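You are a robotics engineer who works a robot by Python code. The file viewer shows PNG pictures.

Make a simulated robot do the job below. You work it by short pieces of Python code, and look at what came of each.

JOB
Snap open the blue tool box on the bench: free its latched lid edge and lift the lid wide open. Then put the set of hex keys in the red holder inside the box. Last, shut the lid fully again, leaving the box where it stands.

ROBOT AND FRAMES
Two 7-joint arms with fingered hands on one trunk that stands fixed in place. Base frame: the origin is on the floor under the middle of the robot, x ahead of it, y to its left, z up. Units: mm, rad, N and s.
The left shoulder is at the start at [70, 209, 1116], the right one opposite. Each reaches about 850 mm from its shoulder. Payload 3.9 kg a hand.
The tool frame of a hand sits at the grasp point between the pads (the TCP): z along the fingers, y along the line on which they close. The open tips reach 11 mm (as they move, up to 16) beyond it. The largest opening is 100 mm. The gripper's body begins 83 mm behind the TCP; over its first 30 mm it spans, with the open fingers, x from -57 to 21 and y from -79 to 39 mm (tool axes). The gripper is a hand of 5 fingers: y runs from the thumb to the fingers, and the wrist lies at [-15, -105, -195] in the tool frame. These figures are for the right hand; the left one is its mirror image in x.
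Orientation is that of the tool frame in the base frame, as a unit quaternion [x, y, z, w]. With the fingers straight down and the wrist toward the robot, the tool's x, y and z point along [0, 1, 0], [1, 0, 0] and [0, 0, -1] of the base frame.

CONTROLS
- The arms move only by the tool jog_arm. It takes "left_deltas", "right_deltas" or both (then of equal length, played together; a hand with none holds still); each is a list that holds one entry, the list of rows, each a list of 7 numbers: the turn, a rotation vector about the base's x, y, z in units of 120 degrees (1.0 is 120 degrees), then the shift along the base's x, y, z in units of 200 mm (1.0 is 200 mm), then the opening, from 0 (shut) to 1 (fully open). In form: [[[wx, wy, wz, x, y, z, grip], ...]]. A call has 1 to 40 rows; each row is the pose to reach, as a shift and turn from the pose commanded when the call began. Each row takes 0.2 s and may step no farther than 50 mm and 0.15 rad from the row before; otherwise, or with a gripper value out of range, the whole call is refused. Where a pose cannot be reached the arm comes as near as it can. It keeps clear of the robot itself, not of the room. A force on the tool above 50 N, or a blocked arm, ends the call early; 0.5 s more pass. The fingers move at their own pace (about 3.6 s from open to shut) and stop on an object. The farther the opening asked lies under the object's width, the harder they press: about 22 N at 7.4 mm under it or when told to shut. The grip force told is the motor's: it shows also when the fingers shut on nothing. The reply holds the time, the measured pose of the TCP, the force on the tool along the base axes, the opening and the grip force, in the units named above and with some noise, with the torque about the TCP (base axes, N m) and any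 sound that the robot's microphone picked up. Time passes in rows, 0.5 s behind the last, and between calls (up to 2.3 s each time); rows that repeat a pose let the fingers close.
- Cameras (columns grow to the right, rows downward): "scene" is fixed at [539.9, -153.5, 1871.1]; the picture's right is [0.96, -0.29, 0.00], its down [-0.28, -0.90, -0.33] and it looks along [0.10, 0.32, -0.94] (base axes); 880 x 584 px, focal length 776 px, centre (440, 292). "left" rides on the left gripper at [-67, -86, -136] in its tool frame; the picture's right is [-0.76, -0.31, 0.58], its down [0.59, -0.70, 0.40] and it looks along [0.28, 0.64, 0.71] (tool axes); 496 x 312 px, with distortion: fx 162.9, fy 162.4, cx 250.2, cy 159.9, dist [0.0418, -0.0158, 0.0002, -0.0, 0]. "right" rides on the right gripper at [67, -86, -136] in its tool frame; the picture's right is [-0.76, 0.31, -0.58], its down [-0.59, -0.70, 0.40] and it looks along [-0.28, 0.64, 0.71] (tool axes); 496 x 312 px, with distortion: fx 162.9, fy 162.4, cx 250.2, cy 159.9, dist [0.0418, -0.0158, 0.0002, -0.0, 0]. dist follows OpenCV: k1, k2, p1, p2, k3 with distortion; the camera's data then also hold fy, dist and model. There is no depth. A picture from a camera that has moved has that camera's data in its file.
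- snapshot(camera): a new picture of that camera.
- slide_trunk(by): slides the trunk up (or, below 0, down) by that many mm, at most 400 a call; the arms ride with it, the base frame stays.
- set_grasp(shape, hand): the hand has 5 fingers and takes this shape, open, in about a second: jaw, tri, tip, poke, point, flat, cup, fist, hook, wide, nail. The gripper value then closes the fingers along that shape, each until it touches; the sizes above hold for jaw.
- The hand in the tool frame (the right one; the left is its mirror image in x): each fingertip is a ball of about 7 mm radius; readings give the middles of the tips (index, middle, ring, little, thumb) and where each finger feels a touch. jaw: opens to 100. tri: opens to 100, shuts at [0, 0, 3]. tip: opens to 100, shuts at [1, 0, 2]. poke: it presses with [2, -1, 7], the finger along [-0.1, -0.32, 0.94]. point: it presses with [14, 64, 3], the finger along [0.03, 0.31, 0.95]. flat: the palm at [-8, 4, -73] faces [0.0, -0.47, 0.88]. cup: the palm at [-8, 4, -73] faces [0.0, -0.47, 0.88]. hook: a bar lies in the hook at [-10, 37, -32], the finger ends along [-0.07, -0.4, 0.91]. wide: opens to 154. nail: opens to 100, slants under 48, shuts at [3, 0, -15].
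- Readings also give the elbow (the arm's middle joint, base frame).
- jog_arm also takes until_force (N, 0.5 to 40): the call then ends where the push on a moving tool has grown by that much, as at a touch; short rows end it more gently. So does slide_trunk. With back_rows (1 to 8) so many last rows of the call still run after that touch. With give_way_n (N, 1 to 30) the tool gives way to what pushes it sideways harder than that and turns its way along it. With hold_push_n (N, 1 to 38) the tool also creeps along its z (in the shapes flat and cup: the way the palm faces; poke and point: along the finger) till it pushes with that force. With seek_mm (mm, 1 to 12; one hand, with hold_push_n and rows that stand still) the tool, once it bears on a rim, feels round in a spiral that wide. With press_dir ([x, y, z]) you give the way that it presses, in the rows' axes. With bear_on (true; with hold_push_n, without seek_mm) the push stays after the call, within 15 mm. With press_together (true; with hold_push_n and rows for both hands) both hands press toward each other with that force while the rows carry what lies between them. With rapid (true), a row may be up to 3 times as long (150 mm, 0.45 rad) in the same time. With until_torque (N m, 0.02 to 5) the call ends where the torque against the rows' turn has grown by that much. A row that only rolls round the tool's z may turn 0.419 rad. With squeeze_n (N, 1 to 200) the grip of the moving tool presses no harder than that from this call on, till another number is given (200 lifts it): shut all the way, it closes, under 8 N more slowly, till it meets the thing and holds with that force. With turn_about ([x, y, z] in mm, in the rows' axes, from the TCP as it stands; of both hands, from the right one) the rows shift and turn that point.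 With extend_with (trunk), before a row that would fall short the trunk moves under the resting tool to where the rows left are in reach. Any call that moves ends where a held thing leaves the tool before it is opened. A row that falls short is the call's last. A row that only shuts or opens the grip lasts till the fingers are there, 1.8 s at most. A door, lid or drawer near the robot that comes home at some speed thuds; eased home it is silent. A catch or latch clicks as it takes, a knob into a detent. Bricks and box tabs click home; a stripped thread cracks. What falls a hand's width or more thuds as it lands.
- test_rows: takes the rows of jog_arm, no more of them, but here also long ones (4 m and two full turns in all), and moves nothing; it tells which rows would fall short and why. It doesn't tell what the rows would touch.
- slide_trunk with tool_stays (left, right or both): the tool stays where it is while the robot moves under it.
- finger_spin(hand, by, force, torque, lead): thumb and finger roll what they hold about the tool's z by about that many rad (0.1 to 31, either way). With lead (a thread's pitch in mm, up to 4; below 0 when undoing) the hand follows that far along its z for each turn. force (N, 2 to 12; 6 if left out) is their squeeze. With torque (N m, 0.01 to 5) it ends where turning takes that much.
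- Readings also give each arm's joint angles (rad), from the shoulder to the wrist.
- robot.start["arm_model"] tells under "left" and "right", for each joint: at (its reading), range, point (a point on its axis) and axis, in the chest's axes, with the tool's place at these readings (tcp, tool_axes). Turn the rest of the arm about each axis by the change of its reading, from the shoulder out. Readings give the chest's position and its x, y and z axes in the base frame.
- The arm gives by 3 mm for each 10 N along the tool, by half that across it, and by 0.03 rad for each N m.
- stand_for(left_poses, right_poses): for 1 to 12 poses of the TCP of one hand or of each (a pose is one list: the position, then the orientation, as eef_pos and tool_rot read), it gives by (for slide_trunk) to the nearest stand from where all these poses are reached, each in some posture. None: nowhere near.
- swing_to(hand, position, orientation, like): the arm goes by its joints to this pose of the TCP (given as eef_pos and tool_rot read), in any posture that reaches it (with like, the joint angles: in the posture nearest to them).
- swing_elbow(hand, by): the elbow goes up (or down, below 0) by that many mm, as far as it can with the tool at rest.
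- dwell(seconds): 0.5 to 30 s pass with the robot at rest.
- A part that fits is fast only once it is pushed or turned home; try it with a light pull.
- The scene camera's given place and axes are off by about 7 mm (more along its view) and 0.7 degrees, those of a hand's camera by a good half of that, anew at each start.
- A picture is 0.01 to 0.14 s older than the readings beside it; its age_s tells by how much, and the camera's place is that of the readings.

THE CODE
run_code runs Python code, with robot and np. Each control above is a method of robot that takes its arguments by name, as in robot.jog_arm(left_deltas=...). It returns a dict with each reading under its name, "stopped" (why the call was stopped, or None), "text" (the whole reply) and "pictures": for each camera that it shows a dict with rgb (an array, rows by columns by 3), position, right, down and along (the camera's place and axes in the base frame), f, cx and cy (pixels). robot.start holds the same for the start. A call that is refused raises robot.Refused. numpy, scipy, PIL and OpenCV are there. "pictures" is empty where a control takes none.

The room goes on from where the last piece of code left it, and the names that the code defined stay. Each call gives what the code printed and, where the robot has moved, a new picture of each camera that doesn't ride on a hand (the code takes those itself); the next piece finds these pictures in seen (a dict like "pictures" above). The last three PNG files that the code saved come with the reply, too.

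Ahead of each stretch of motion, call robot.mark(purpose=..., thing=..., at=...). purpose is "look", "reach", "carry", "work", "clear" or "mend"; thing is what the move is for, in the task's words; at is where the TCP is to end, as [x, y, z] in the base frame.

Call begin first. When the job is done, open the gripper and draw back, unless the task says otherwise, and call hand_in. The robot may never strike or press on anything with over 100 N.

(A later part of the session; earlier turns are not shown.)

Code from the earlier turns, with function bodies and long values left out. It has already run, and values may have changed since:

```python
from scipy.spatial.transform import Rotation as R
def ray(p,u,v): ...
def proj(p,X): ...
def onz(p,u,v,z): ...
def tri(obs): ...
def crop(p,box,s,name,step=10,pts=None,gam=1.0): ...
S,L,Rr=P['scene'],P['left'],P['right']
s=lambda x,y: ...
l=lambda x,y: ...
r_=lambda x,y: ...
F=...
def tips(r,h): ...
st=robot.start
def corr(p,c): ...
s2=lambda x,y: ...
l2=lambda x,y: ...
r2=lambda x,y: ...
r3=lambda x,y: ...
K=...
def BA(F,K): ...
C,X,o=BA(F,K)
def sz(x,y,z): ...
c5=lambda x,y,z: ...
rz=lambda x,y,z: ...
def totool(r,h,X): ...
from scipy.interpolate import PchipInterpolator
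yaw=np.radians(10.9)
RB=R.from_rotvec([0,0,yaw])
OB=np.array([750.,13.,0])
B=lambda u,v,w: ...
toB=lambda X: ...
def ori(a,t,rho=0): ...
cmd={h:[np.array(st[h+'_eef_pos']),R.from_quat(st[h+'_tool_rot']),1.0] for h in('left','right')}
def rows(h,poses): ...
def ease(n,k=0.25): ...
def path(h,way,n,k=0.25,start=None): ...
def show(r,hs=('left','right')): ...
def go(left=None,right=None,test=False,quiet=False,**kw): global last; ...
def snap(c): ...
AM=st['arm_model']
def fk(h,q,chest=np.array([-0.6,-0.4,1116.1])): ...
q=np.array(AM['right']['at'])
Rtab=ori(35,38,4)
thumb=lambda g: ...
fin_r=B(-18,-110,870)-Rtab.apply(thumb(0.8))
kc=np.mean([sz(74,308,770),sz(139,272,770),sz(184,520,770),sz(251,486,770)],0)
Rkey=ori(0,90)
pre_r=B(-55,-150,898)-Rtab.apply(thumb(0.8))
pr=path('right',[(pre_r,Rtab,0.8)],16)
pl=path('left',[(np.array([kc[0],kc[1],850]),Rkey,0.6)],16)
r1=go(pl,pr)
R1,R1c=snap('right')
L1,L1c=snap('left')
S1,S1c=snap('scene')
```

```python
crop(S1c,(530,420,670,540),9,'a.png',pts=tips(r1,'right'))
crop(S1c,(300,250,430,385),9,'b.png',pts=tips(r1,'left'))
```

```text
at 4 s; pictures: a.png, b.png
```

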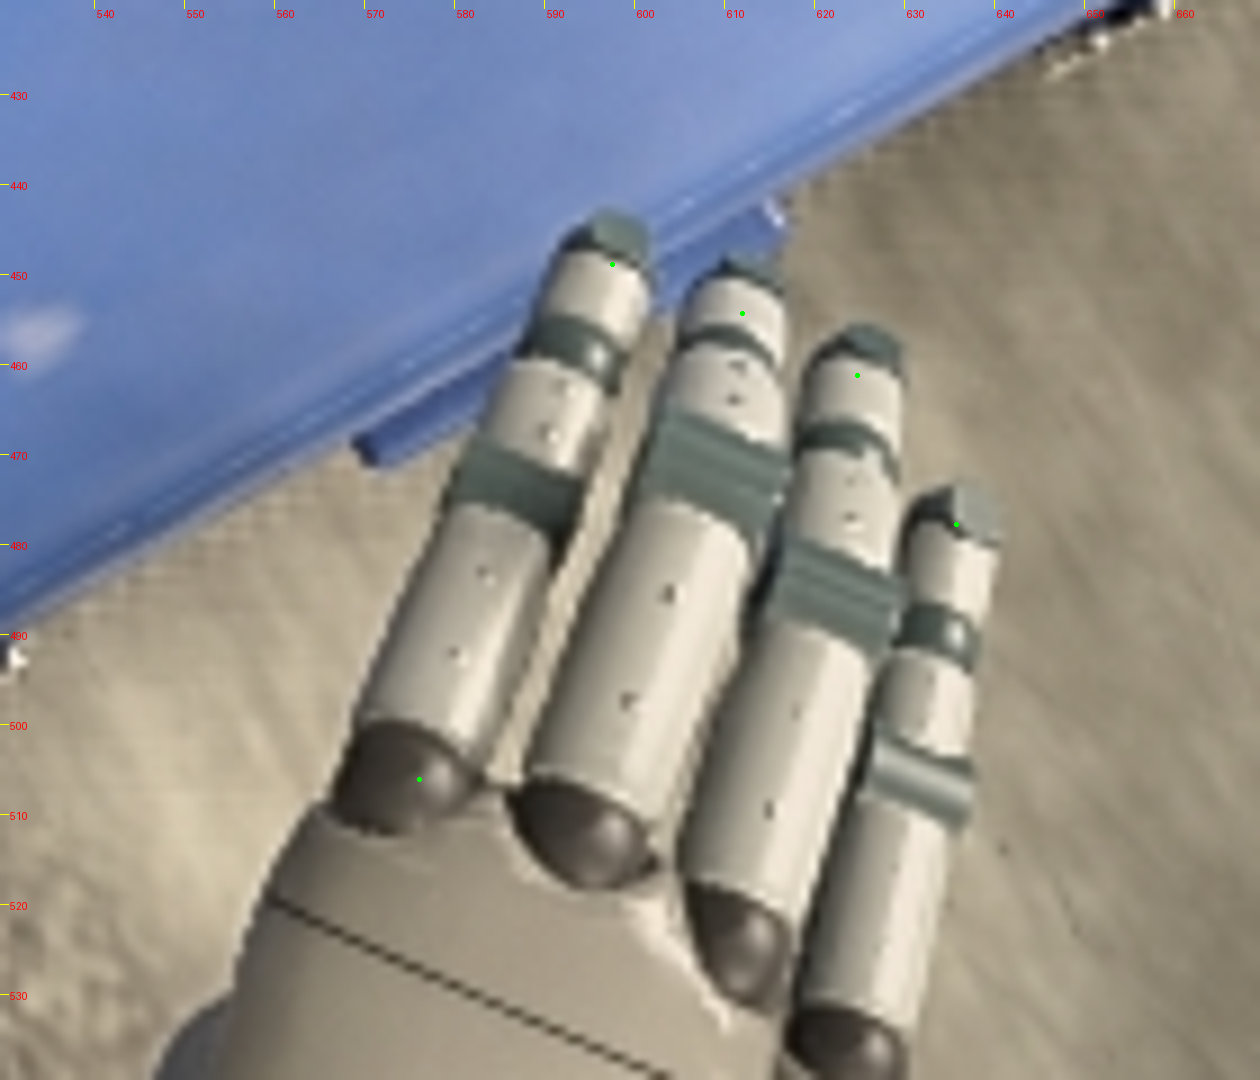

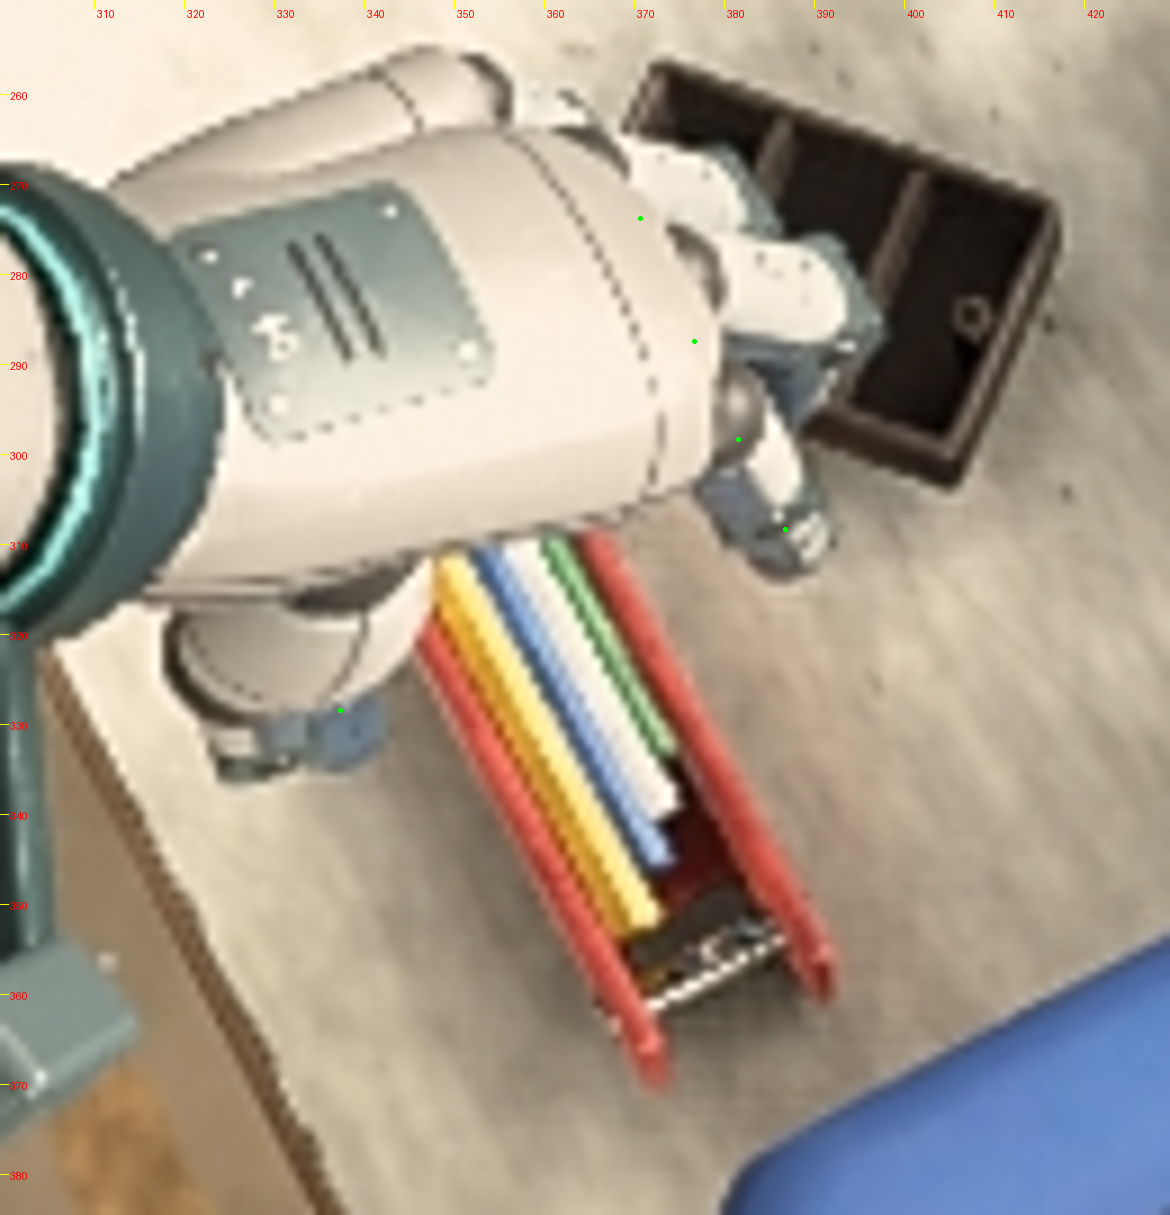

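```python
ra=lambda x,y:(R1,130+x/7-.5,90+y/7-.5)
rb=lambda x,y:(R1,x/7-.5,180+y/7-.5)
la=lambda x,y:(L1,200+x/6-.5,20+y/6-.5)
sa=lambda x,y:(S,530+x/9-.5,420+y/9-.5)
sb=lambda x,y:(S,300+x/9-.5,250+y/9-.5)
s5=lambda x,y:(S,440+x/5-.5,360+y/5-.5)
F.update({
'tab_n':[sa(372,460),ra(505,893)],
'tab_f':[sa(782,222),ra(670,882)],
'plate_f':[s5(460,666),ra(295,824)],
'plate_n':[s5(328,747),rb(846,195)],
'plate2_n':[s5(1095,304),ra(788,838)],
'plate2_f':[s5(1218,231),ra(826,838)],
'hand_c':[s(607,640),ra(58,125),r_(843,467),l(762,518)],
'pin_n':[sb(648,1007),la(682,1102)],
'pin_f':[sb(785,938),la(622,1015)],
'yellow':[sb(645,918),la(618,1102),l(607,1128),r_(318,580)],
'blue':[sb(662,860),la(568,1092)],
'nozzle':[(S,669.5,574.5),(R1,1085/3-.5,889/3-.5),r2(403,302)],
})
F['key_fl']=F['key_fl'][:3]+[la(281,1196)]
F['blk_c']=[sb(951,470),la(145,1083),l(347,1052),r_(322,410)]
F['blk_c']=[sb(951,470),la(322,945),l(347,1052),r_(322,410)]
F['blk2']=F['blk2'][:3]+[la(166,470)]
F['ring4']=F['ring4'][:3]+[la(50,290)]
t1l,t1r=tips(r1,'left'),tips(r1,'right')
K2=K+[(t1r[0],sa(606,262),1),(t1r[1],sa(735,308),1),(t1r[2],sa(855,372),1),(t1r[3],sa(953,527),1),(t1l[4],sb(342,728),1.2),(t1l[0],sb(786,533),1.2),
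 (t1r[0],ra(876,472),1),(t1r[1],ra(944,527),1),(t1l[0],la(270,898),1),(t1l[1],la(207,950),1),(t1l[2],la(132,986),1)]
C,X,o=BA(F,K2)
print(C,o.cost,len(o.fun))
Sc,Lc,Rc,R1c,L1c=[corr(p,C[p['name']]) for p in(S,L,Rr,R1,L1)]
for k,v in X.items(): print(k,v,toB(v).round(1),tri([(corr(p,C[p['name']]),a,b) for p,a,b in F[k]])[1])
def onB(p,u,v,ax,val):
    o,d=ray(p,u,v);o=toB(o);d=RB.inv().apply(d);return (o+d*(val-o[ax])/d[ax]).round(1)
```

```text
{'scene': array([-0.5833,  2.9328,  0.0791,  0.0018,  0.014 ,  0.0125]), 'left': array([ 4.1521, -4.5199,  6.0132,  0.0057, -0.0022,  0.0017]), 'right': array([ 1.4767,  2.0632, -1.2117,  0.0001, -0.0013,  0.0038])} 33.704864162590674 272
chip1 [742.5  78.9 930.6] [  5.1  66.1 930.6] [0.2, 0.2, 0.4]
chip2 [691.9 -73.8 930.1] [-73.5 -74.2 930.1] [0.7, 0.2, 0.8]
chip3 [634.6 -13.8 932.5] [-118.4   -4.5  932.5] [0.4, 0.3, 0.5]
chip4 [618.8  26.  933.1] [-126.4   37.6  933.1] [0.6, 0.5, 0.7]
chip5 [562.2  20.6 930.9] [-183.    43.   930.9] [0.1, 0.2, 0.3]
key_nl [518.1 231.8 780.2] [-186.3  258.7  780.2] [1.3, 1.6, 0.6]
key_fl [550.2 239.5 777.8] [-153.4  260.2  777.8] [0.2, 0.3, 0.4, 0.3]
key_nr [538.2 132.5 768.7] [-185.4  157.4  768.7] [0.5, 0.2, 0.6]
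key_fr [569.1 138.1 771.6] [-154.   157.1  771.6] [1.3, 0.4, 1.3]
blk_a [588.3 298.6 771. ] [-104.8  311.   771. ] [0.6, 1.2, 0.9]
blk_b [645.6 255.3 767.4] [-56.7 257.7 767.4] [0.9, 1.1, 0.3]
hub [1121.4   93.8  832.6] [380.    9.1 832.6] [0.8, 0.9, 1.4]
switch [ 989.7 -238.6  776.1] [ 187.8 -292.4  776.1] [0.4, 0.5, 0.5]
lugs [728.1 503.6 839.4] [ 71.3 485.9 839.4] [0.5, 0.6, 0.5]
pins [761.7 493.1 840.8] [102.3 469.2 840.8] [0.9, 0.6, 1.2]
nut1 [646.  494.3 754.8] [-11.1 492.3 754.8] [1.0, 0.5, 0.9]
nut2 [623.3 485.  754.7] [-35.2 487.4 754.7] [0.4, 0.3, 0.3]
ring1 [697.4 351.4 765.7] [ 12.3 342.2 765.7] [0.4, 0.7, 0.5]
ring2 [598.5 380.5 764.2] [-79.3 389.5 764.2] [0.5, 0.6, 0.6]
ring3 [985.3 305.  763.3] [286.3 242.2 763.3] [0.1, 0.4, 0.5]
ring4 [1177.8  330.5  761.5] [480.1 230.9 761.5] [0.4, 0.7, 0.6, 0.6]
blk2 [896.2 258.  761.8] [189.9 212.9 761.8] [0.5, 0.5, 1.6, 1.1]
knob [763.8 384.3 760.5] [ 83.8 362.  760.5] [0.5, 1.0, 1.0]
tab_n [ 738.2 -100.6  883.7] [ -33.1 -109.3  883.7] [0.4, 0.4]
tab_f [804.9 -87.4 883.1] [  34.9 -109.   883.1] [0.3, 0.3]
plate_f [ 680.9 -111.4  895.5] [ -91.4 -109.1  895.5] [0.6, 0.6]
plate_n [ 643.2 -119.   894.9] [-129.8 -109.4  894.9] [0.2, 0.2]
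plate2_n [863.6 -76.4 895.2] [  94.6 -109.3  895.2] [0.1, 0.1]
plate2_f [900.8 -69.1 895.5] [ 132.6 -109.1  895.5] [0.1, 0.1]
hand_c [668.8   7.1 930.8] [-80.9   9.6 930.8] [3.5, 0.5, 2.5, 1.3]
pin_n [540.6 142.  773.5] [-181.2  166.3  773.5] [0.8, 0.8]
pin_f [565.1 148.5 766.2] [-155.9  168.   766.2] [0.9, 0.9]
yellow [543.2 153.  778.8] [-176.6  176.6  778.8] [0.8, 0.2, 1.3, 1.0]
blue [549.3 162.8 777.3] [-168.8  185.   777.3] [0.1, 0.1]
nozzle [ 792.9 -246.7  931.4] [  -7.  -263.1  931.4] [0.9, 0.5, 0.9]
blk_c [612.8 216.4 773.8] [-96.3 225.7 773.8] [2.7, 1.0, 1.9, 1.8]
at 4 s; pictures: none, as the robot has not moved
```

```python
for v in(-100,-102,-104,-106):
    print(v,'seam',onB(R1c,*rb(20,420)[1:],1,v),onB(R1c,*rb(520,381)[1:],1,v),onB(R1c,*ra(300,944)[1:],1,v),'tabroot',onB(R1c,*ra(465,915)[1:],1,v),'bottom',onB(R1c,*rb(1000,815)[1:],1,v))
print('tab under',onB(R1c,*ra(500,930)[1:],1,-109.5),onB(R1c,*ra(660,906)[1:],1,-109.5))
for v in(100,102,104,106,108):
    print(v,'hinge',onB(L1c,*la(648,445)[1:],1,v),onB(L1c,*la(520,342)[1:],1,v),onB(L1c,*la(236,105)[1:],1,v),onB(L1c,*la(203,73)[1:],1,v),'seam',onB(L1c,*la(850,575)[1:],1,v),onB(L1c,*la(430,255)[1:],1,v),'bot',onB(L1c,*la(600,545)[1:],1,v))
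print('back top',toB(sz(300,515,915)),toB(sz(1000,133,915)),'front',toB(sz(800,917,881)),toB(sz(1100,747,881)),'near',toB(sz(232,660,890)),'far',toB(sz(1380,455,915)))
print('panel',[toB(sz(x,y,932)).round(1) for x,y in[(292,622),(485,521),(669,845),(468,957),(966,262),(1141,169),(1340,468),(1160,566)]])
print('keys near cheek',[onB(L1c,*la(x,y)[1:],0,-186) for x,y in[(720,1090),(762,1125),(600,1222),(560,1185),(450,1312),(440,1262)]])
print('keys far cheek',[onB(L1c,*la(x,y)[1:],0,-154) for x,y in[(634,964),(680,1008),(450,1083),(281,1196)]])
print('keys scene',[onB(Sc,*sb(x,y)[1:],2,776) for x,y in[(470,770),(580,975),(660,625),(790,880)]])
```

```text
-100 seam [-156.  -100.   869.8] [-131.6 -100.   869.6] [ -55.4 -100.   868. ] tabroot [ -17.  -100.   870.2] bottom [   6.3 -100.   753.3]
-102 seam [-157.2 -102.   871.9] [-133.5 -102.   871.7] [ -59.2 -102.   870.2] tabroot [ -21.9 -102.   872.2] bottom [   0.9 -102.   758.4]
-104 seam [-158.4 -104.   874. ] [-135.3 -104.   873.8] [ -63.  -104.   872.3] tabroot [ -26.7 -104.   874.3] bottom [  -4.5 -104.   763.5]
-106 seam [-159.5 -106.   876.1] [-137.1 -106.   875.9] [ -66.8 -106.   874.5] tabroot [ -31.5 -106.   876.4] bottom [ -10.  -106.   768.7]
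tab under [ -24.8 -109.5  876.1] [  39.5 -109.5  876.9]
100 hinge [-110.   100.   853.1] [-59.5 100.  851.9] [168.2 100.  850.6] [207.3 100.  854.1] seam [-165.1  100.   863.4] [-19.3 100.  858.2] bot [-22.9 100.  755.3]
102 hinge [-117.4  102.   859.7] [-69.5 102.  858.6] [146.2 102.  857.4] [183.3 102.  860.7] seam [-169.5  102.   869.5] [-31.4 102.  864.6] bot [-34.8 102.  767.1]
104 hinge [-124.7  104.   866.4] [-79.5 104.  865.3] [124.3 104.  864.1] [159.3 104.  867.3] seam [-174.   104.   875.6] [-43.5 104.  871. ] bot [-46.7 104.  778.9]
106 hinge [-132.1  106.   873. ] [-89.5 106.  872. ] [102.3 106.  870.9] [135.3 106.  873.9] seam [-178.4  106.   881.7] [-55.6 106.  877.3] bot [-58.6 106.  790.7]
108 hinge [-139.4  108.   879.7] [-99.5 108.  878.8] [ 80.4 108.  877.7] [111.3 108.  880.5] seam [-182.9  108.   887.8] [-67.7 108.  883.7] bot [-70.6 108.  802.4]
back top [-155.09    101.0499  915.    ] [148.2037 104.8673 915.    ] front [ -64.7637 -106.2707  881.    ] [  62.6438 -107.2811  881.    ] near [-199.9828   70.9967  890.    ] far [201.1996 -68.3796 915.    ]
panel [array([-177. ,   64.3,  932. ]), array([-100.1,   63.6,  932. ]), array([-100.5,  -65.3,  932. ]), array([-178.6,  -64.7,  932. ]), array([102.5,  63.8, 932. ]), array([179.6,  63.5, 932. ]), array([177.9, -66.4, 932. ]), array([101.2, -65.2, 932. ])]
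keys near cheek [array([-186. ,  158. ,  783.2]), array([-186. ,  158.1,  751.4]), array([-186. ,  200.1,  747.9]), array([-186. ,  194.6,  782.6]), array([-186. ,  244.3,  745. ]), array([-186. ,  226.6,  779.4])]
keys far cheek [array([-154. ,  158.3,  780.3]), array([-154. ,  158.5,  748.1]), array([-154. ,  207.3,  780.2]), array([-154. ,  259.3,  779. ])]
keys scene [array([-189.3,  213.7,  776. ]), array([-189.2,  174.4,  776. ]), array([-150.8,  220.9,  776. ]), array([-152.1,  172.2,  776. ])]
at 4 s; pictures: none, as the robot has not moved
```

```python
def onTool(pc,r,h,u,v,ax,val):
    o,d=ray(pc,u,v);Rt=R.from_quat(r[h+'_tool_rot']).inv();o=Rt.apply(o-r[h+'_eef_pos']);d=Rt.apply(d);return (o+d*(val-o[ax])/d[ax]).round(1)
print('IP 100 R',onTool(Rc,st,'right',*r2(228,823)[1:],0,9.5),'L',onTool(Lc,st,'left',268.3,262,0,-9.5))
print('IP 81',onTool(R1c,r1,'right',*ra(692,1063)[1:],0,9.5))
print('IP 62',onTool(L1c,r1,'left',*la(374,1348)[1:],0,-9.5))
# vise: vertical edges
rv=lambda x,y:(205+x/9-.5,135+y/9-.5)
for n,bot,top in [('anvil far',(303,565),(355,542)),('jaw',(245,725),(272,715)),('jaw2',(262,690),(312,668))]:
    b=onz(Rc,*rv(*bot),764);o_,d_=ray(Rc,*rv(*top));t_=((b-o_)[:2]@d_[:2])/(d_[:2]@d_[:2]);print(n,b.round(),(o_+t_*d_).round(),toB(o_+t_*d_).round())
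for z in(830,850,870,890): print(z,[toB(onz(Rc,*rv(*p),z)).round() for p in[(355,542),(470,605),(335,640),(312,668),(270,735),(410,785),(285,782)]])
print('plate',[toB(onz(Rc,*rv(*p),760)).round() for p in[(215,535),(145,760),(237,578)]])
crop(Rr,(212,188,268,240),18,'b.png',gam=0.8)
```

```text
IP 100 R [  9.5 -59.8 -20.3] L [ -9.5 -59.8 -20.2]
IP 81 [  9.5 -58.9 -21.7]
IP 62 [ -9.5 -49.1 -19.8]
anvil far [ 690. -311.  764.] [ 690. -312.  813.] [-120. -308.  813.]
jaw [ 603. -321.  764.] [ 604. -321.  790.] [-207. -300.  790.]
jaw2 [ 622. -321.  764.] [ 624. -320.  811.] [-187. -303.  811.]
830 [array([-129., -299.,  830.]), array([-131., -370.,  830.]), array([-178., -301.,  830.]), array([-195., -293.,  830.]), array([-230., -281.,  830.]), array([-225., -357.,  830.]), array([-245., -294.,  830.])]
850 [array([-139., -288.,  850.]), array([-141., -357.,  850.]), array([-187., -290.,  850.]), array([-203., -283.,  850.]), array([-237., -271.,  850.]), array([-232., -344.,  850.]), array([-252., -284.,  850.])]
870 [array([-150., -277.,  870.]), array([-152., -344.,  870.]), array([-195., -280.,  870.]), array([-211., -272.,  870.]), array([-243., -261.,  870.]), array([-239., -332.,  870.]), array([-258., -273.,  870.])]
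890 [array([-160., -267.,  890.]), array([-162., -331.,  890.]), array([-204., -269.,  890.]), array([-219., -262.,  890.]), array([-250., -251.,  890.]), array([-246., -319.,  890.]), array([-264., -263.,  890.])]
plate [array([-125., -257.,  760.]), array([-239., -258.,  760.]), array([-140., -276.,  760.])]
at 4 s; pictures: b.png
```

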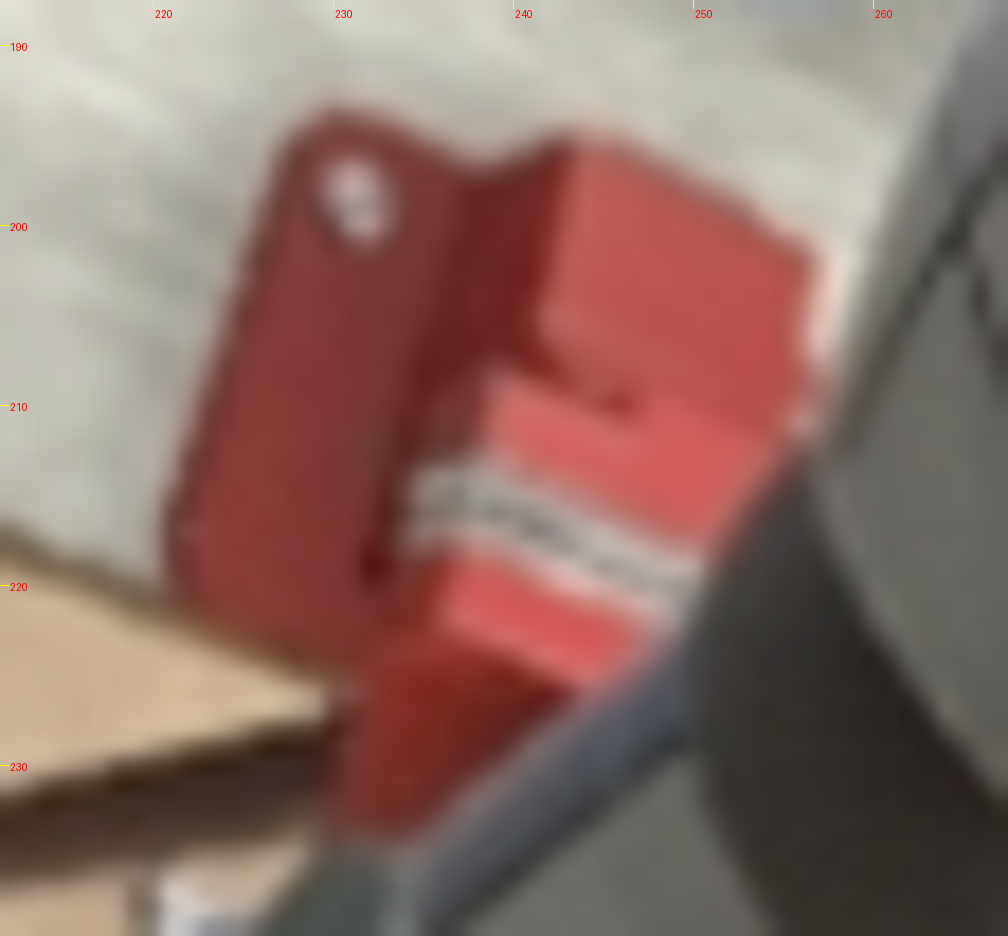

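```python
Rtab=ori(38,31,3)
th=np.array([0.2,-47.6,2.6])
PT=lambda u,v,w,Rm=None,g=0.8: (B(u,v,w)-(Rm or Rtab).apply(th) if Rm is None else B(u,v,w)-Rm.apply(th), Rtab if Rm is None else Rm, g)
robot.mark(purpose='reach',thing='latched lid edge of the blue tool box',at=[float(x) for x in PT(-15,-111,863)[0]])
go(None,path('right',[PT(-30,-134,867),PT(-17,-119,863)],5),quiet=True)
r=go(None,[PT(-16,-115,863),PT(-15,-112.5,863),PT(-15,-110.5,863),PT(-15,-108.5,863),PT(-15,-106.5,863)],until_force=2.5)
print(toB(tips(r,'right')))
R2,R2c=snap('right');crop(R2c,(120,110,320,300),6,'r.png',gam=0.8,pts=[tips(r,'right')[4],B(-33,-110,876),B(35,-110,876),B(-33,-110,883),B(-91.4,-109.1,895.5)])
```

```text
t 7.5 stopped: stopped in row 5 (right hand): the force on the tool changed by as much as was asked; the commanded pose now lies on the row's line, as far along as the tool got
   right_eef_pos: [768.3, -79.1, 904.5]
   right_tool_rot: [0.284, 0.823, 0.456, 0.187]
   right_contact_force: [0.4, -1.4, 0.7]
   right_moment: [-0.05, 0.0, 0.0]
   right_width: 80.9
   right_finger_force: 0.0
   right_shape: jaw
   right_fingertips: [[5.9, 47.8, 2.4], [-11.3, 48.0, 3.1], [-26.9, 47.8, 0.9], [-42.9, 46.5, -16.6], [-1.0, -47.8, 3.3]]
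   right_touch: [-, -, -, -, [4.5, -45.2, 5.8]]
   right_joint angles: [1.431, 0.424, 1.025, 0.726, 1.319, -1.004, -2.147]
   right_elbow: [337.9, -303.4, 1062.5]
   right joints allow a turn about the tool's z of: [1.047, -0.175]
   chest position: [0.6, 0.2, 1117.5]
   stopped in row 5 (right hand): the force on the tool changed by as much as was asked; the commanded pose now lies on the row's line, as far along as the tool got
[[  16.1878  -70.899   943.8955]
 [  27.6508  -83.7267  944.545 ]
 [  35.9842  -96.9868  946.2665]
 [  33.7922 -118.9848  954.9395]
 [ -14.3252 -110.1261  861.9323]]
at 8 s; pictures: scene, r.png
```

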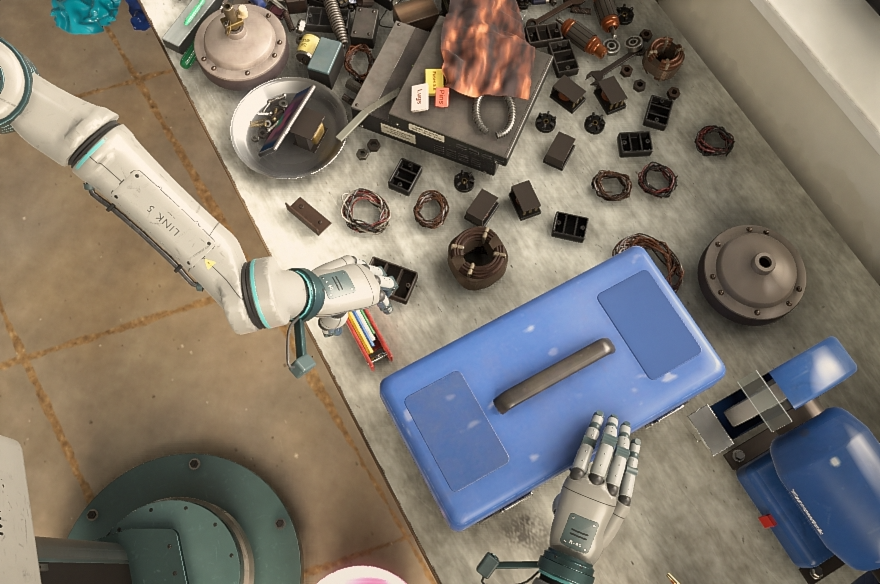

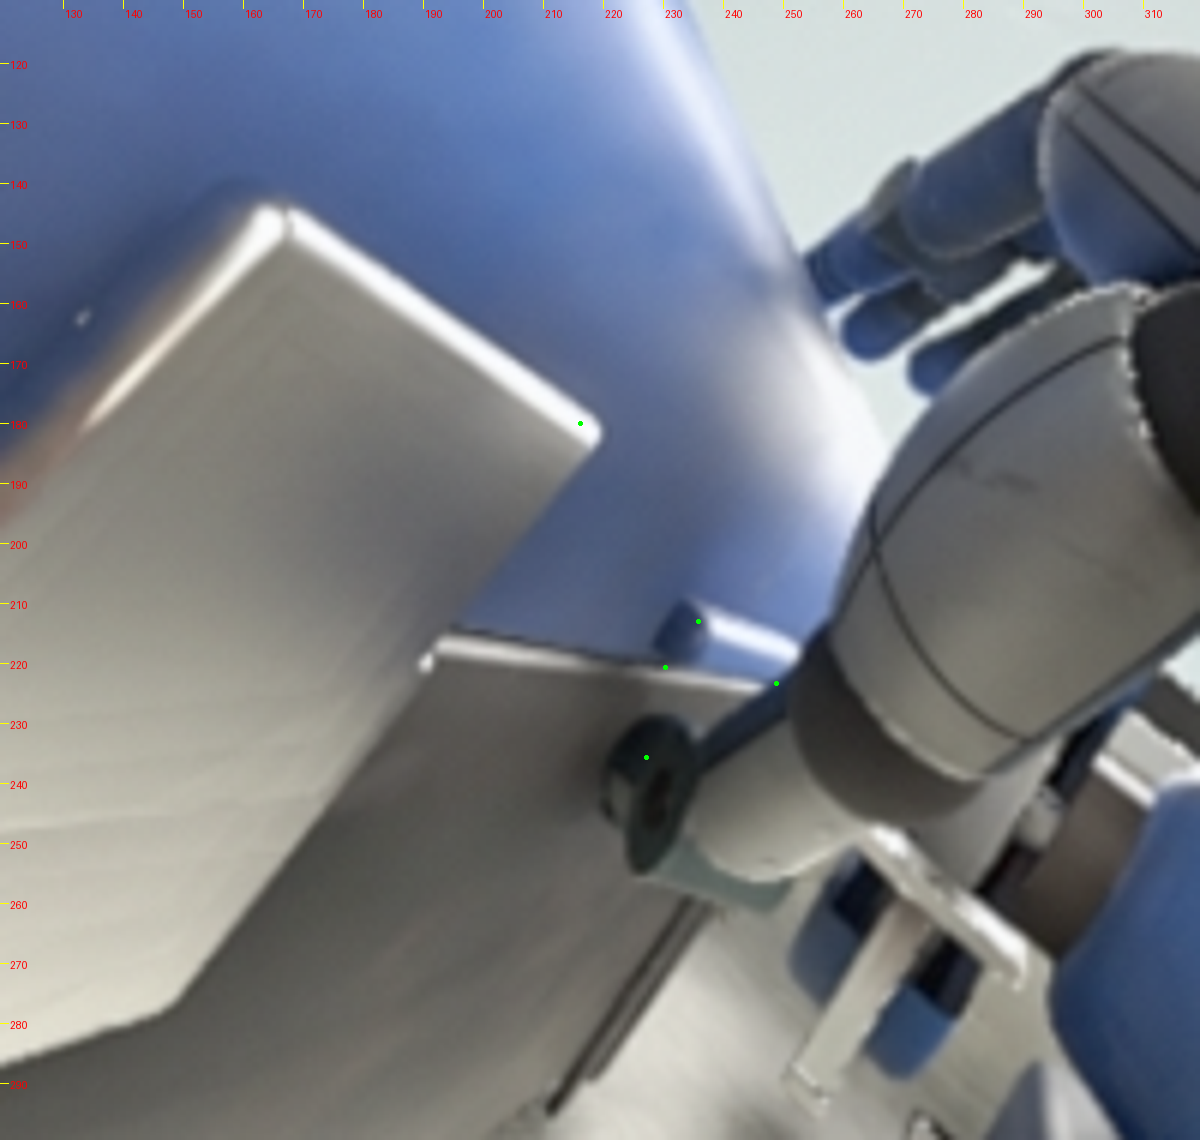

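```python
p0,r0,g0=cmd['right']
robot.mark(purpose='work',thing='latched lid edge of the blue tool box',at=[float(x) for x in p0+[0,0,22]])
r=go(None,[(p0+RB.apply([0,dv,dz]),r0,g0) for dv,dz in[(0,4),(0,8),(0,11),(0,14),(0.3,17),(0.6,20),(1,22)]],until_force=20)
print(toB(tips(r,'right')))
R3,R3c=snap('right');crop(R3c,(60,60,320,312),5,'r.png',gam=0.8,pts=[tips(r,'right')[4],B(-33,-110,876),B(35,-110,876),B(-33,-110,883),B(-91.4,-109.1,895.5)])
```

```text
t 9.4 stopped: None
   right_eef_pos: [769.7, -78.1, 925.1]
   right_tool_rot: [0.283, 0.822, 0.456, 0.187]
   right_contact_force: [0.4, -2.9, -3.0]
   right_moment: [-0.05, -0.01, 0.04]
   right_width: 80.8
   right_finger_force: 0.0
   right_shape: jaw
   right_fingertips: [[5.9, 47.8, 2.4], [-11.3, 48.0, 3.1], [-26.9, 47.8, 0.9], [-42.9, 46.5, -16.6], [-0.3, -48.0, 2.8]]
   right_touch: [-, -, -, -, [2.1, -42.3, -2.4]]
   right_joint angles: [1.485, 0.459, 1.023, 0.801, 1.311, -0.96, -2.161]
   right_elbow: [334.3, -313.6, 1079.0]
   right joints allow a turn about the tool's z of: [0.698, -0.349]
   chest position: [0.9, 0.3, 1117.5]
[[  17.6731  -70.1762  964.5234]
 [  29.1489  -82.9917  965.1848]
 [  37.4943  -96.2433  966.9139]
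 [  35.3142 -118.2462  975.5777]
 [ -13.5434 -109.2082  882.5582]]
at 9 s; pictures: scene, r.png
```

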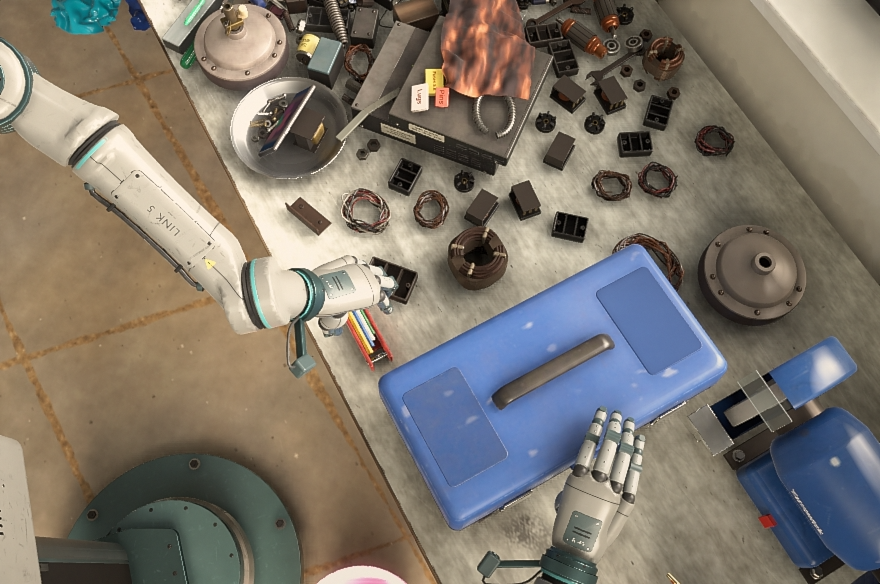

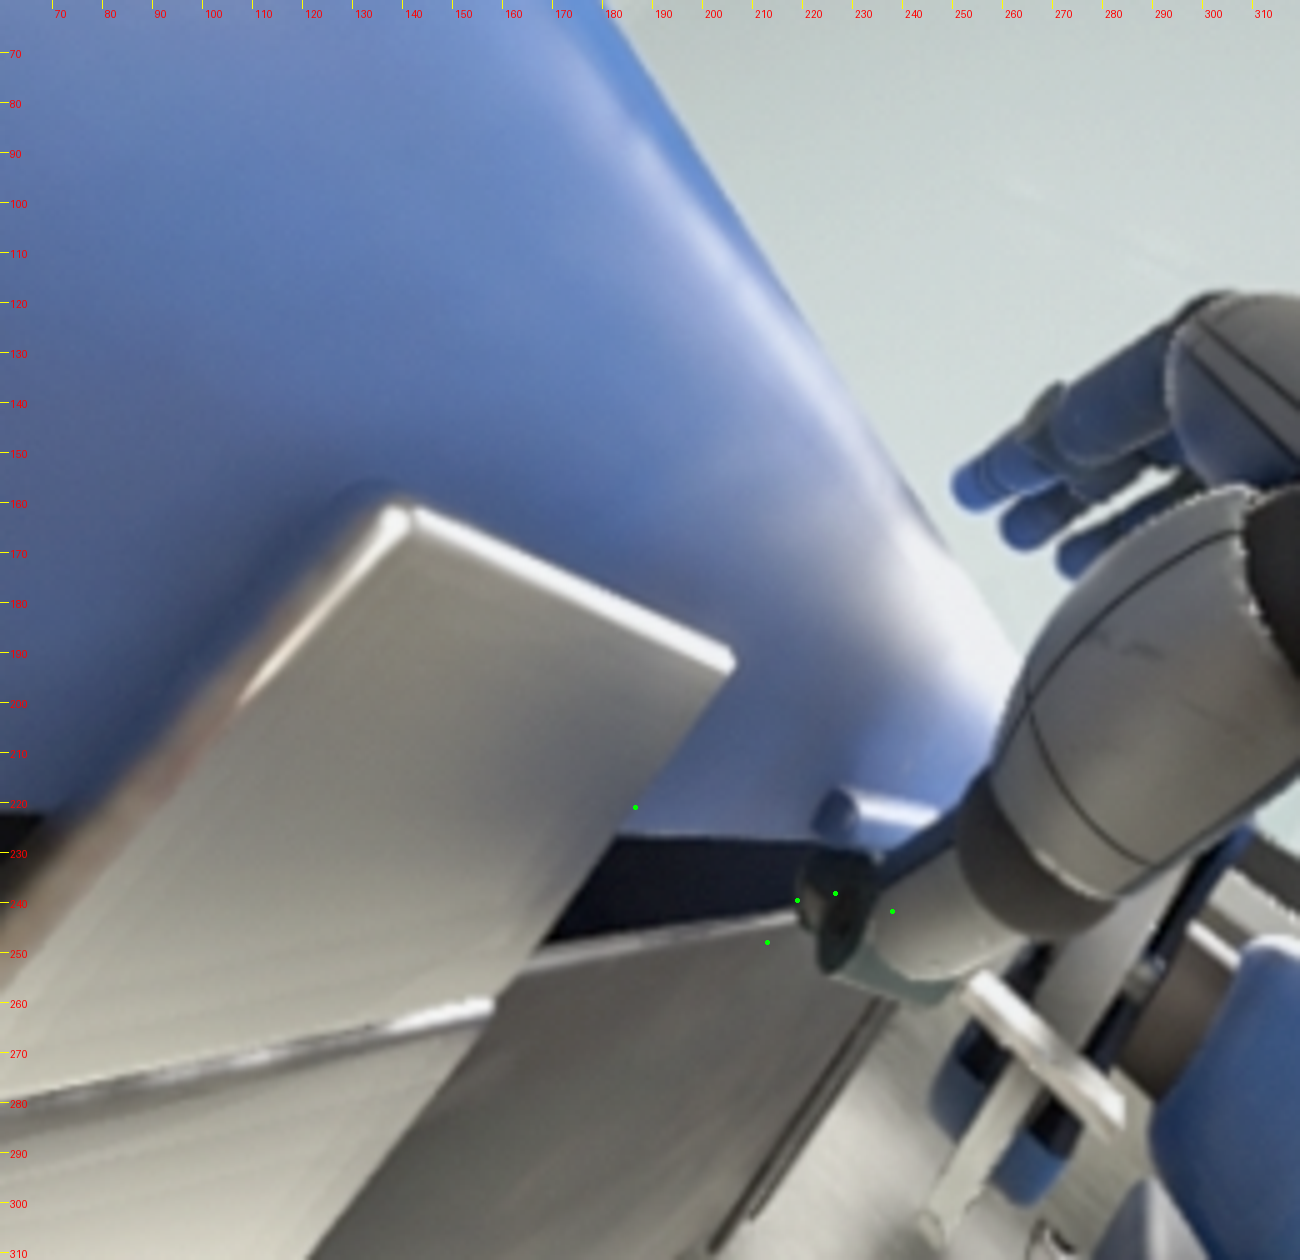

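```python
pk=B(-170.3,205,768)
robot.mark(purpose='reach',thing='set of hex keys in the red holder',at=[float(x) for x in pk])
r=go(path('left',[(pk,Rkey,0.56)],5),None)
print(toB(tips(r,'left')))
L2,L2c=snap('left');crop(L2c,(130,100,400,312),5,'l.png',gam=0.8,pts=tips(r,'left'))
```

```text
t 10.8 stopped: None
   left_eef_pos: [546.3, 181.8, 768.4]
   left_tool_rot: [0.636, 0.771, -0.001, 0.002]
   left_contact_force: [0.7, -0.2, -0.3]
   left_moment: [-0.01, 0.02, -0.02]
   left_width: 57.3
   left_finger_force: 0.0
   left_shape: jaw
   left_fingertips: [[-6.5, 35.4, 3.2], [11.6, 34.9, 3.2], [26.7, 35.5, 0.5], [42.3, 35.6, -13.2], [-0.2, -35.8, 3.0]]
   left_joint angles: [1.922, 0.768, 0.695, 1.955, -2.124, -1.019, 2.084]
   left_elbow: [282.0, 396.3, 1172.0]
   left joints allow a turn about the tool's z of: [3.142, -2.094]
   chest position: [1.0, 0.4, 1117.5]
[[-132.6955  197.7975  765.2639]
 [-133.2149  215.8968  765.1845]
 [-132.6338  231.009   767.8192]
 [-132.5642  246.6687  781.4511]
 [-203.9024  204.0219  765.365 ]]
at 11 s; pictures: scene, l.png
```

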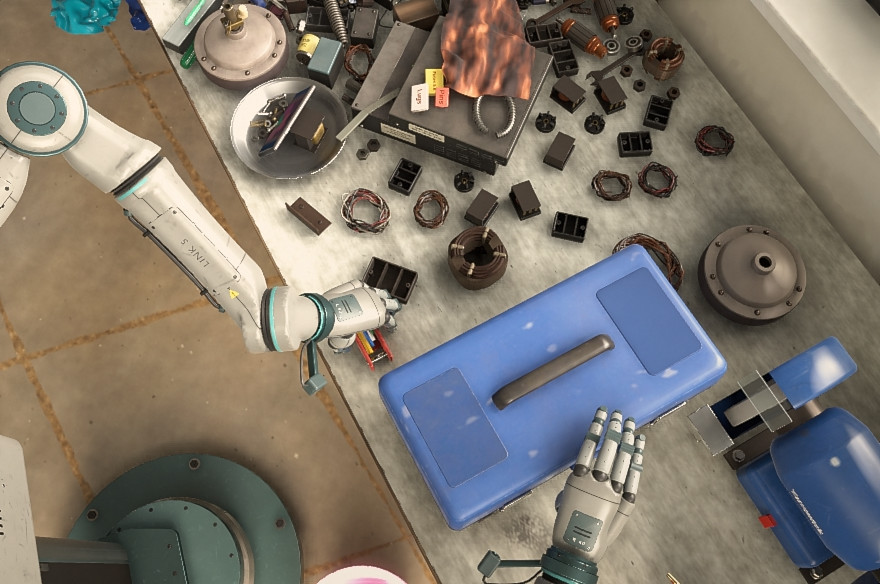

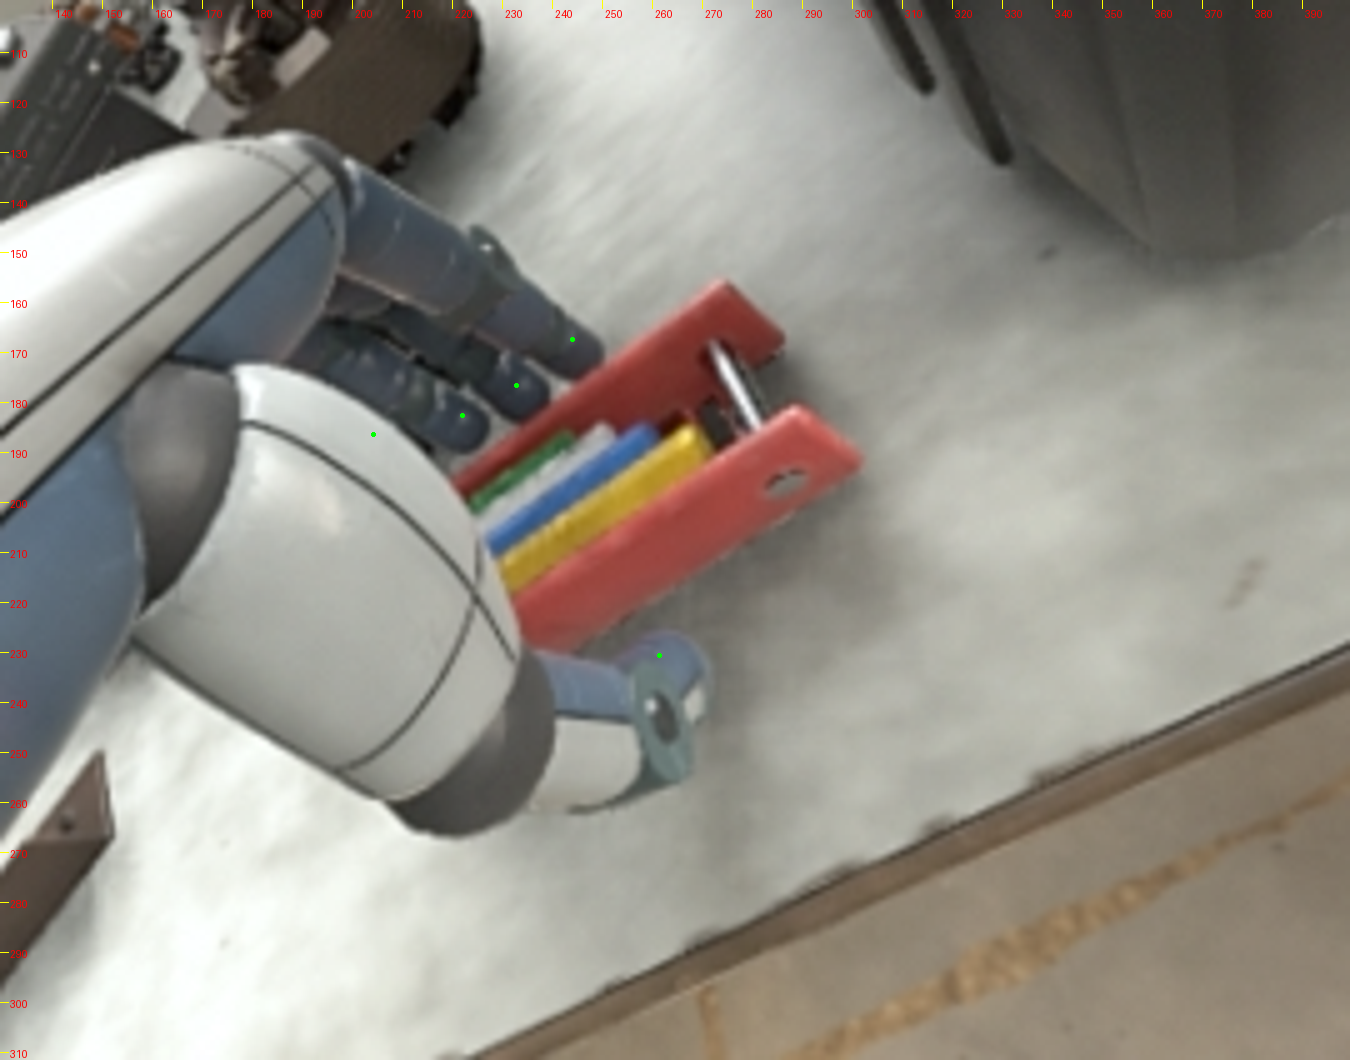

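```python
r=go([(pk,Rkey,0.26)],None,squeeze_n=16)
print(toB(tips(r,'left')))
L3,L3c=snap('left');crop(L3c,(130,100,400,312),4,'l.png',gam=0.8,pts=tips(r,'left'))
H=np.array([0,105.5,874.5])
def Rl(th_): return R.from_rotvec(-np.radians(th_)*RB.apply([1,0,0]))
def lid(th_,p): return B(*H)+Rl(th_).apply(B(*p)-B(*H))
def tolid(th_,X): return toB(B(*H)+Rl(th_).inv().apply(np.array(X)-B(*H)))
def lidpose(th_,tu,tv,tw,phi,g=0.8,a=38):
    Rm=Rl(th_-phi)*ori(a,31,3)
    return (lid(th_,(tu,tv,tw))-Rm.apply([0,-7.7-50*g,2.8]),Rm,g)
print('now',tolid(3.5,cmd['right'][0]+cmd['right'][1].apply(th)), (cmd['right'][1]*Rtab.inv()).as_rotvec())
handpts={'thumb':[0,-47.7,2.8],'IP':[0,-59,-21.5],'MCP':[-3,-43,-47],'idx':[6,48,2.4],'mid':[-11,48,3],'ring':[-27,48,1],'lit':[-43,46.5,-16.6],'iPIP':[6,38,-37],'iMCP':[7,27,-76],'palm':[-8,4,-73],'cam':[75,-105,-158],'lens':[67,-86,-136],'wrist':[-15,-105,-195]}
for t_,phi in[(60,12),(90,16),(105,18),(115,18)]:
    p,Rm,g=lidpose(t_,-22,-100,869.3,phi,a=36)
    w=p+Rm.apply(handpts['wrist']);print(t_,w.round(),np.linalg.norm(w-[70,-209,1117]).round())
print({k:tolid(t_,p+Rm.apply(v)).round().tolist() for k,v in handpts.items()})
def sched(t_):
    return lidpose(t_,np.interp(t_,[3.5,8,30],[-14,-14,-22]),np.interp(t_,[3.5,7,18],[-108.5,-107.5,-100]),869.3,np.interp(t_,[3.5,12,40,90],[3.5,7,11,16]),0.8,np.interp(t_,[10,60],[38,36]))
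go(None,[sched(t_) for t_ in np.linspace(7,115,19)],test=True)
```

```text
t 12.2 stopped: None
   left_eef_pos: [546.1, 181.8, 768.5]
   left_tool_rot: [0.636, 0.771, -0.001, 0.002]
   left_contact_force: [-0.2, 0.3, -0.2]
   left_mean force: [0.16, 0.12, 0.16]
   left_moment: [-0.01, -0.04, -0.03]
   left_width: 30.0
   left_finger_force: 15.3
   left_shape: jaw
   left_fingertips: [[-4.4, 18.9, 4.3], [10.9, 18.0, 3.6], [27.3, 17.4, -0.4], [42.3, 16.0, -11.3], [-1.7, -26.9, 2.4]]
   left_touch: [[-6.3, 14.4, 4.0], [11.1, 12.3, 3.9], [27.5, 11.9, 0.2], [42.5, 10.8, -9.9], [-1.6, -21.6, 2.7]]
   left_joint angles: [1.922, 0.77, 0.695, 1.957, -2.126, -1.019, 2.086]
   left_elbow: [287.1, 397.5, 1170.0]
   left joints allow a turn about the tool's z of: [3.142, -2.094]
   chest position: [0.9, 0.3, 1117.5]
[[-149.3931  199.9128  764.2382]
 [-150.3101  215.2147  764.8706]
 [-150.9317  231.6313  768.7984]
 [-152.3587  246.6772  779.6315]
 [-195.1978  202.5719  766.0805]]
now [ -15.4868 -108.7016  871.3226] [-0.0022 -0.0032 -0.0018]
60 [ 590.  -68. 1183.] 543.0
90 [ 559.   94. 1221.] 585.0
105 [ 543.  177. 1208.] 617.0
115 [ 532.  233. 1187.] 643.0
{'thumb': [-22.0, -100.0, 869.0], 'IP': [-43.0, -116.0, 867.0], 'MCP': [-53.0, -134.0, 890.0], 'idx': [11.0, -90.0, 959.0], 'mid': [22.0, -102.0, 955.0], 'ring': [30.0, -116.0, 953.0], 'lit': [27.0, -139.0, 954.0], 'iPIP': [-20.0, -115.0, 963.0], 'iMCP': [-52.0, -140.0, 966.0], 'palm': [-50.0, -151.0, 941.0], 'cam': [-201.0, -149.0, 885.0], 'lens': [-174.0, -140.0, 894.0], 'wrist': [-172.0, -241.0, 880.0]}
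right hand would fall short: row 18, 19 (row 18: joint 2 at its end (1 is at the shoulder); short by 23.0 mm and 0.105 rad; no clear posture reaches the last pose from here; it does with the tool turned by [0.122, -0.209, 0.454] rad about the base axes; with extend_with the robot looks for a place from which the rows are in reach)
right fingertips at the last pose, as now bent (base frame): [[711.0, 273.0, 1014.0], [723.0, 278.0, 1026.0], [729.0, 284.0, 1040.0], [724.0, 295.0, 1060.0], [694.0, 194.0, 1063.0]]
at 12 s; pictures: scene, l.png
```

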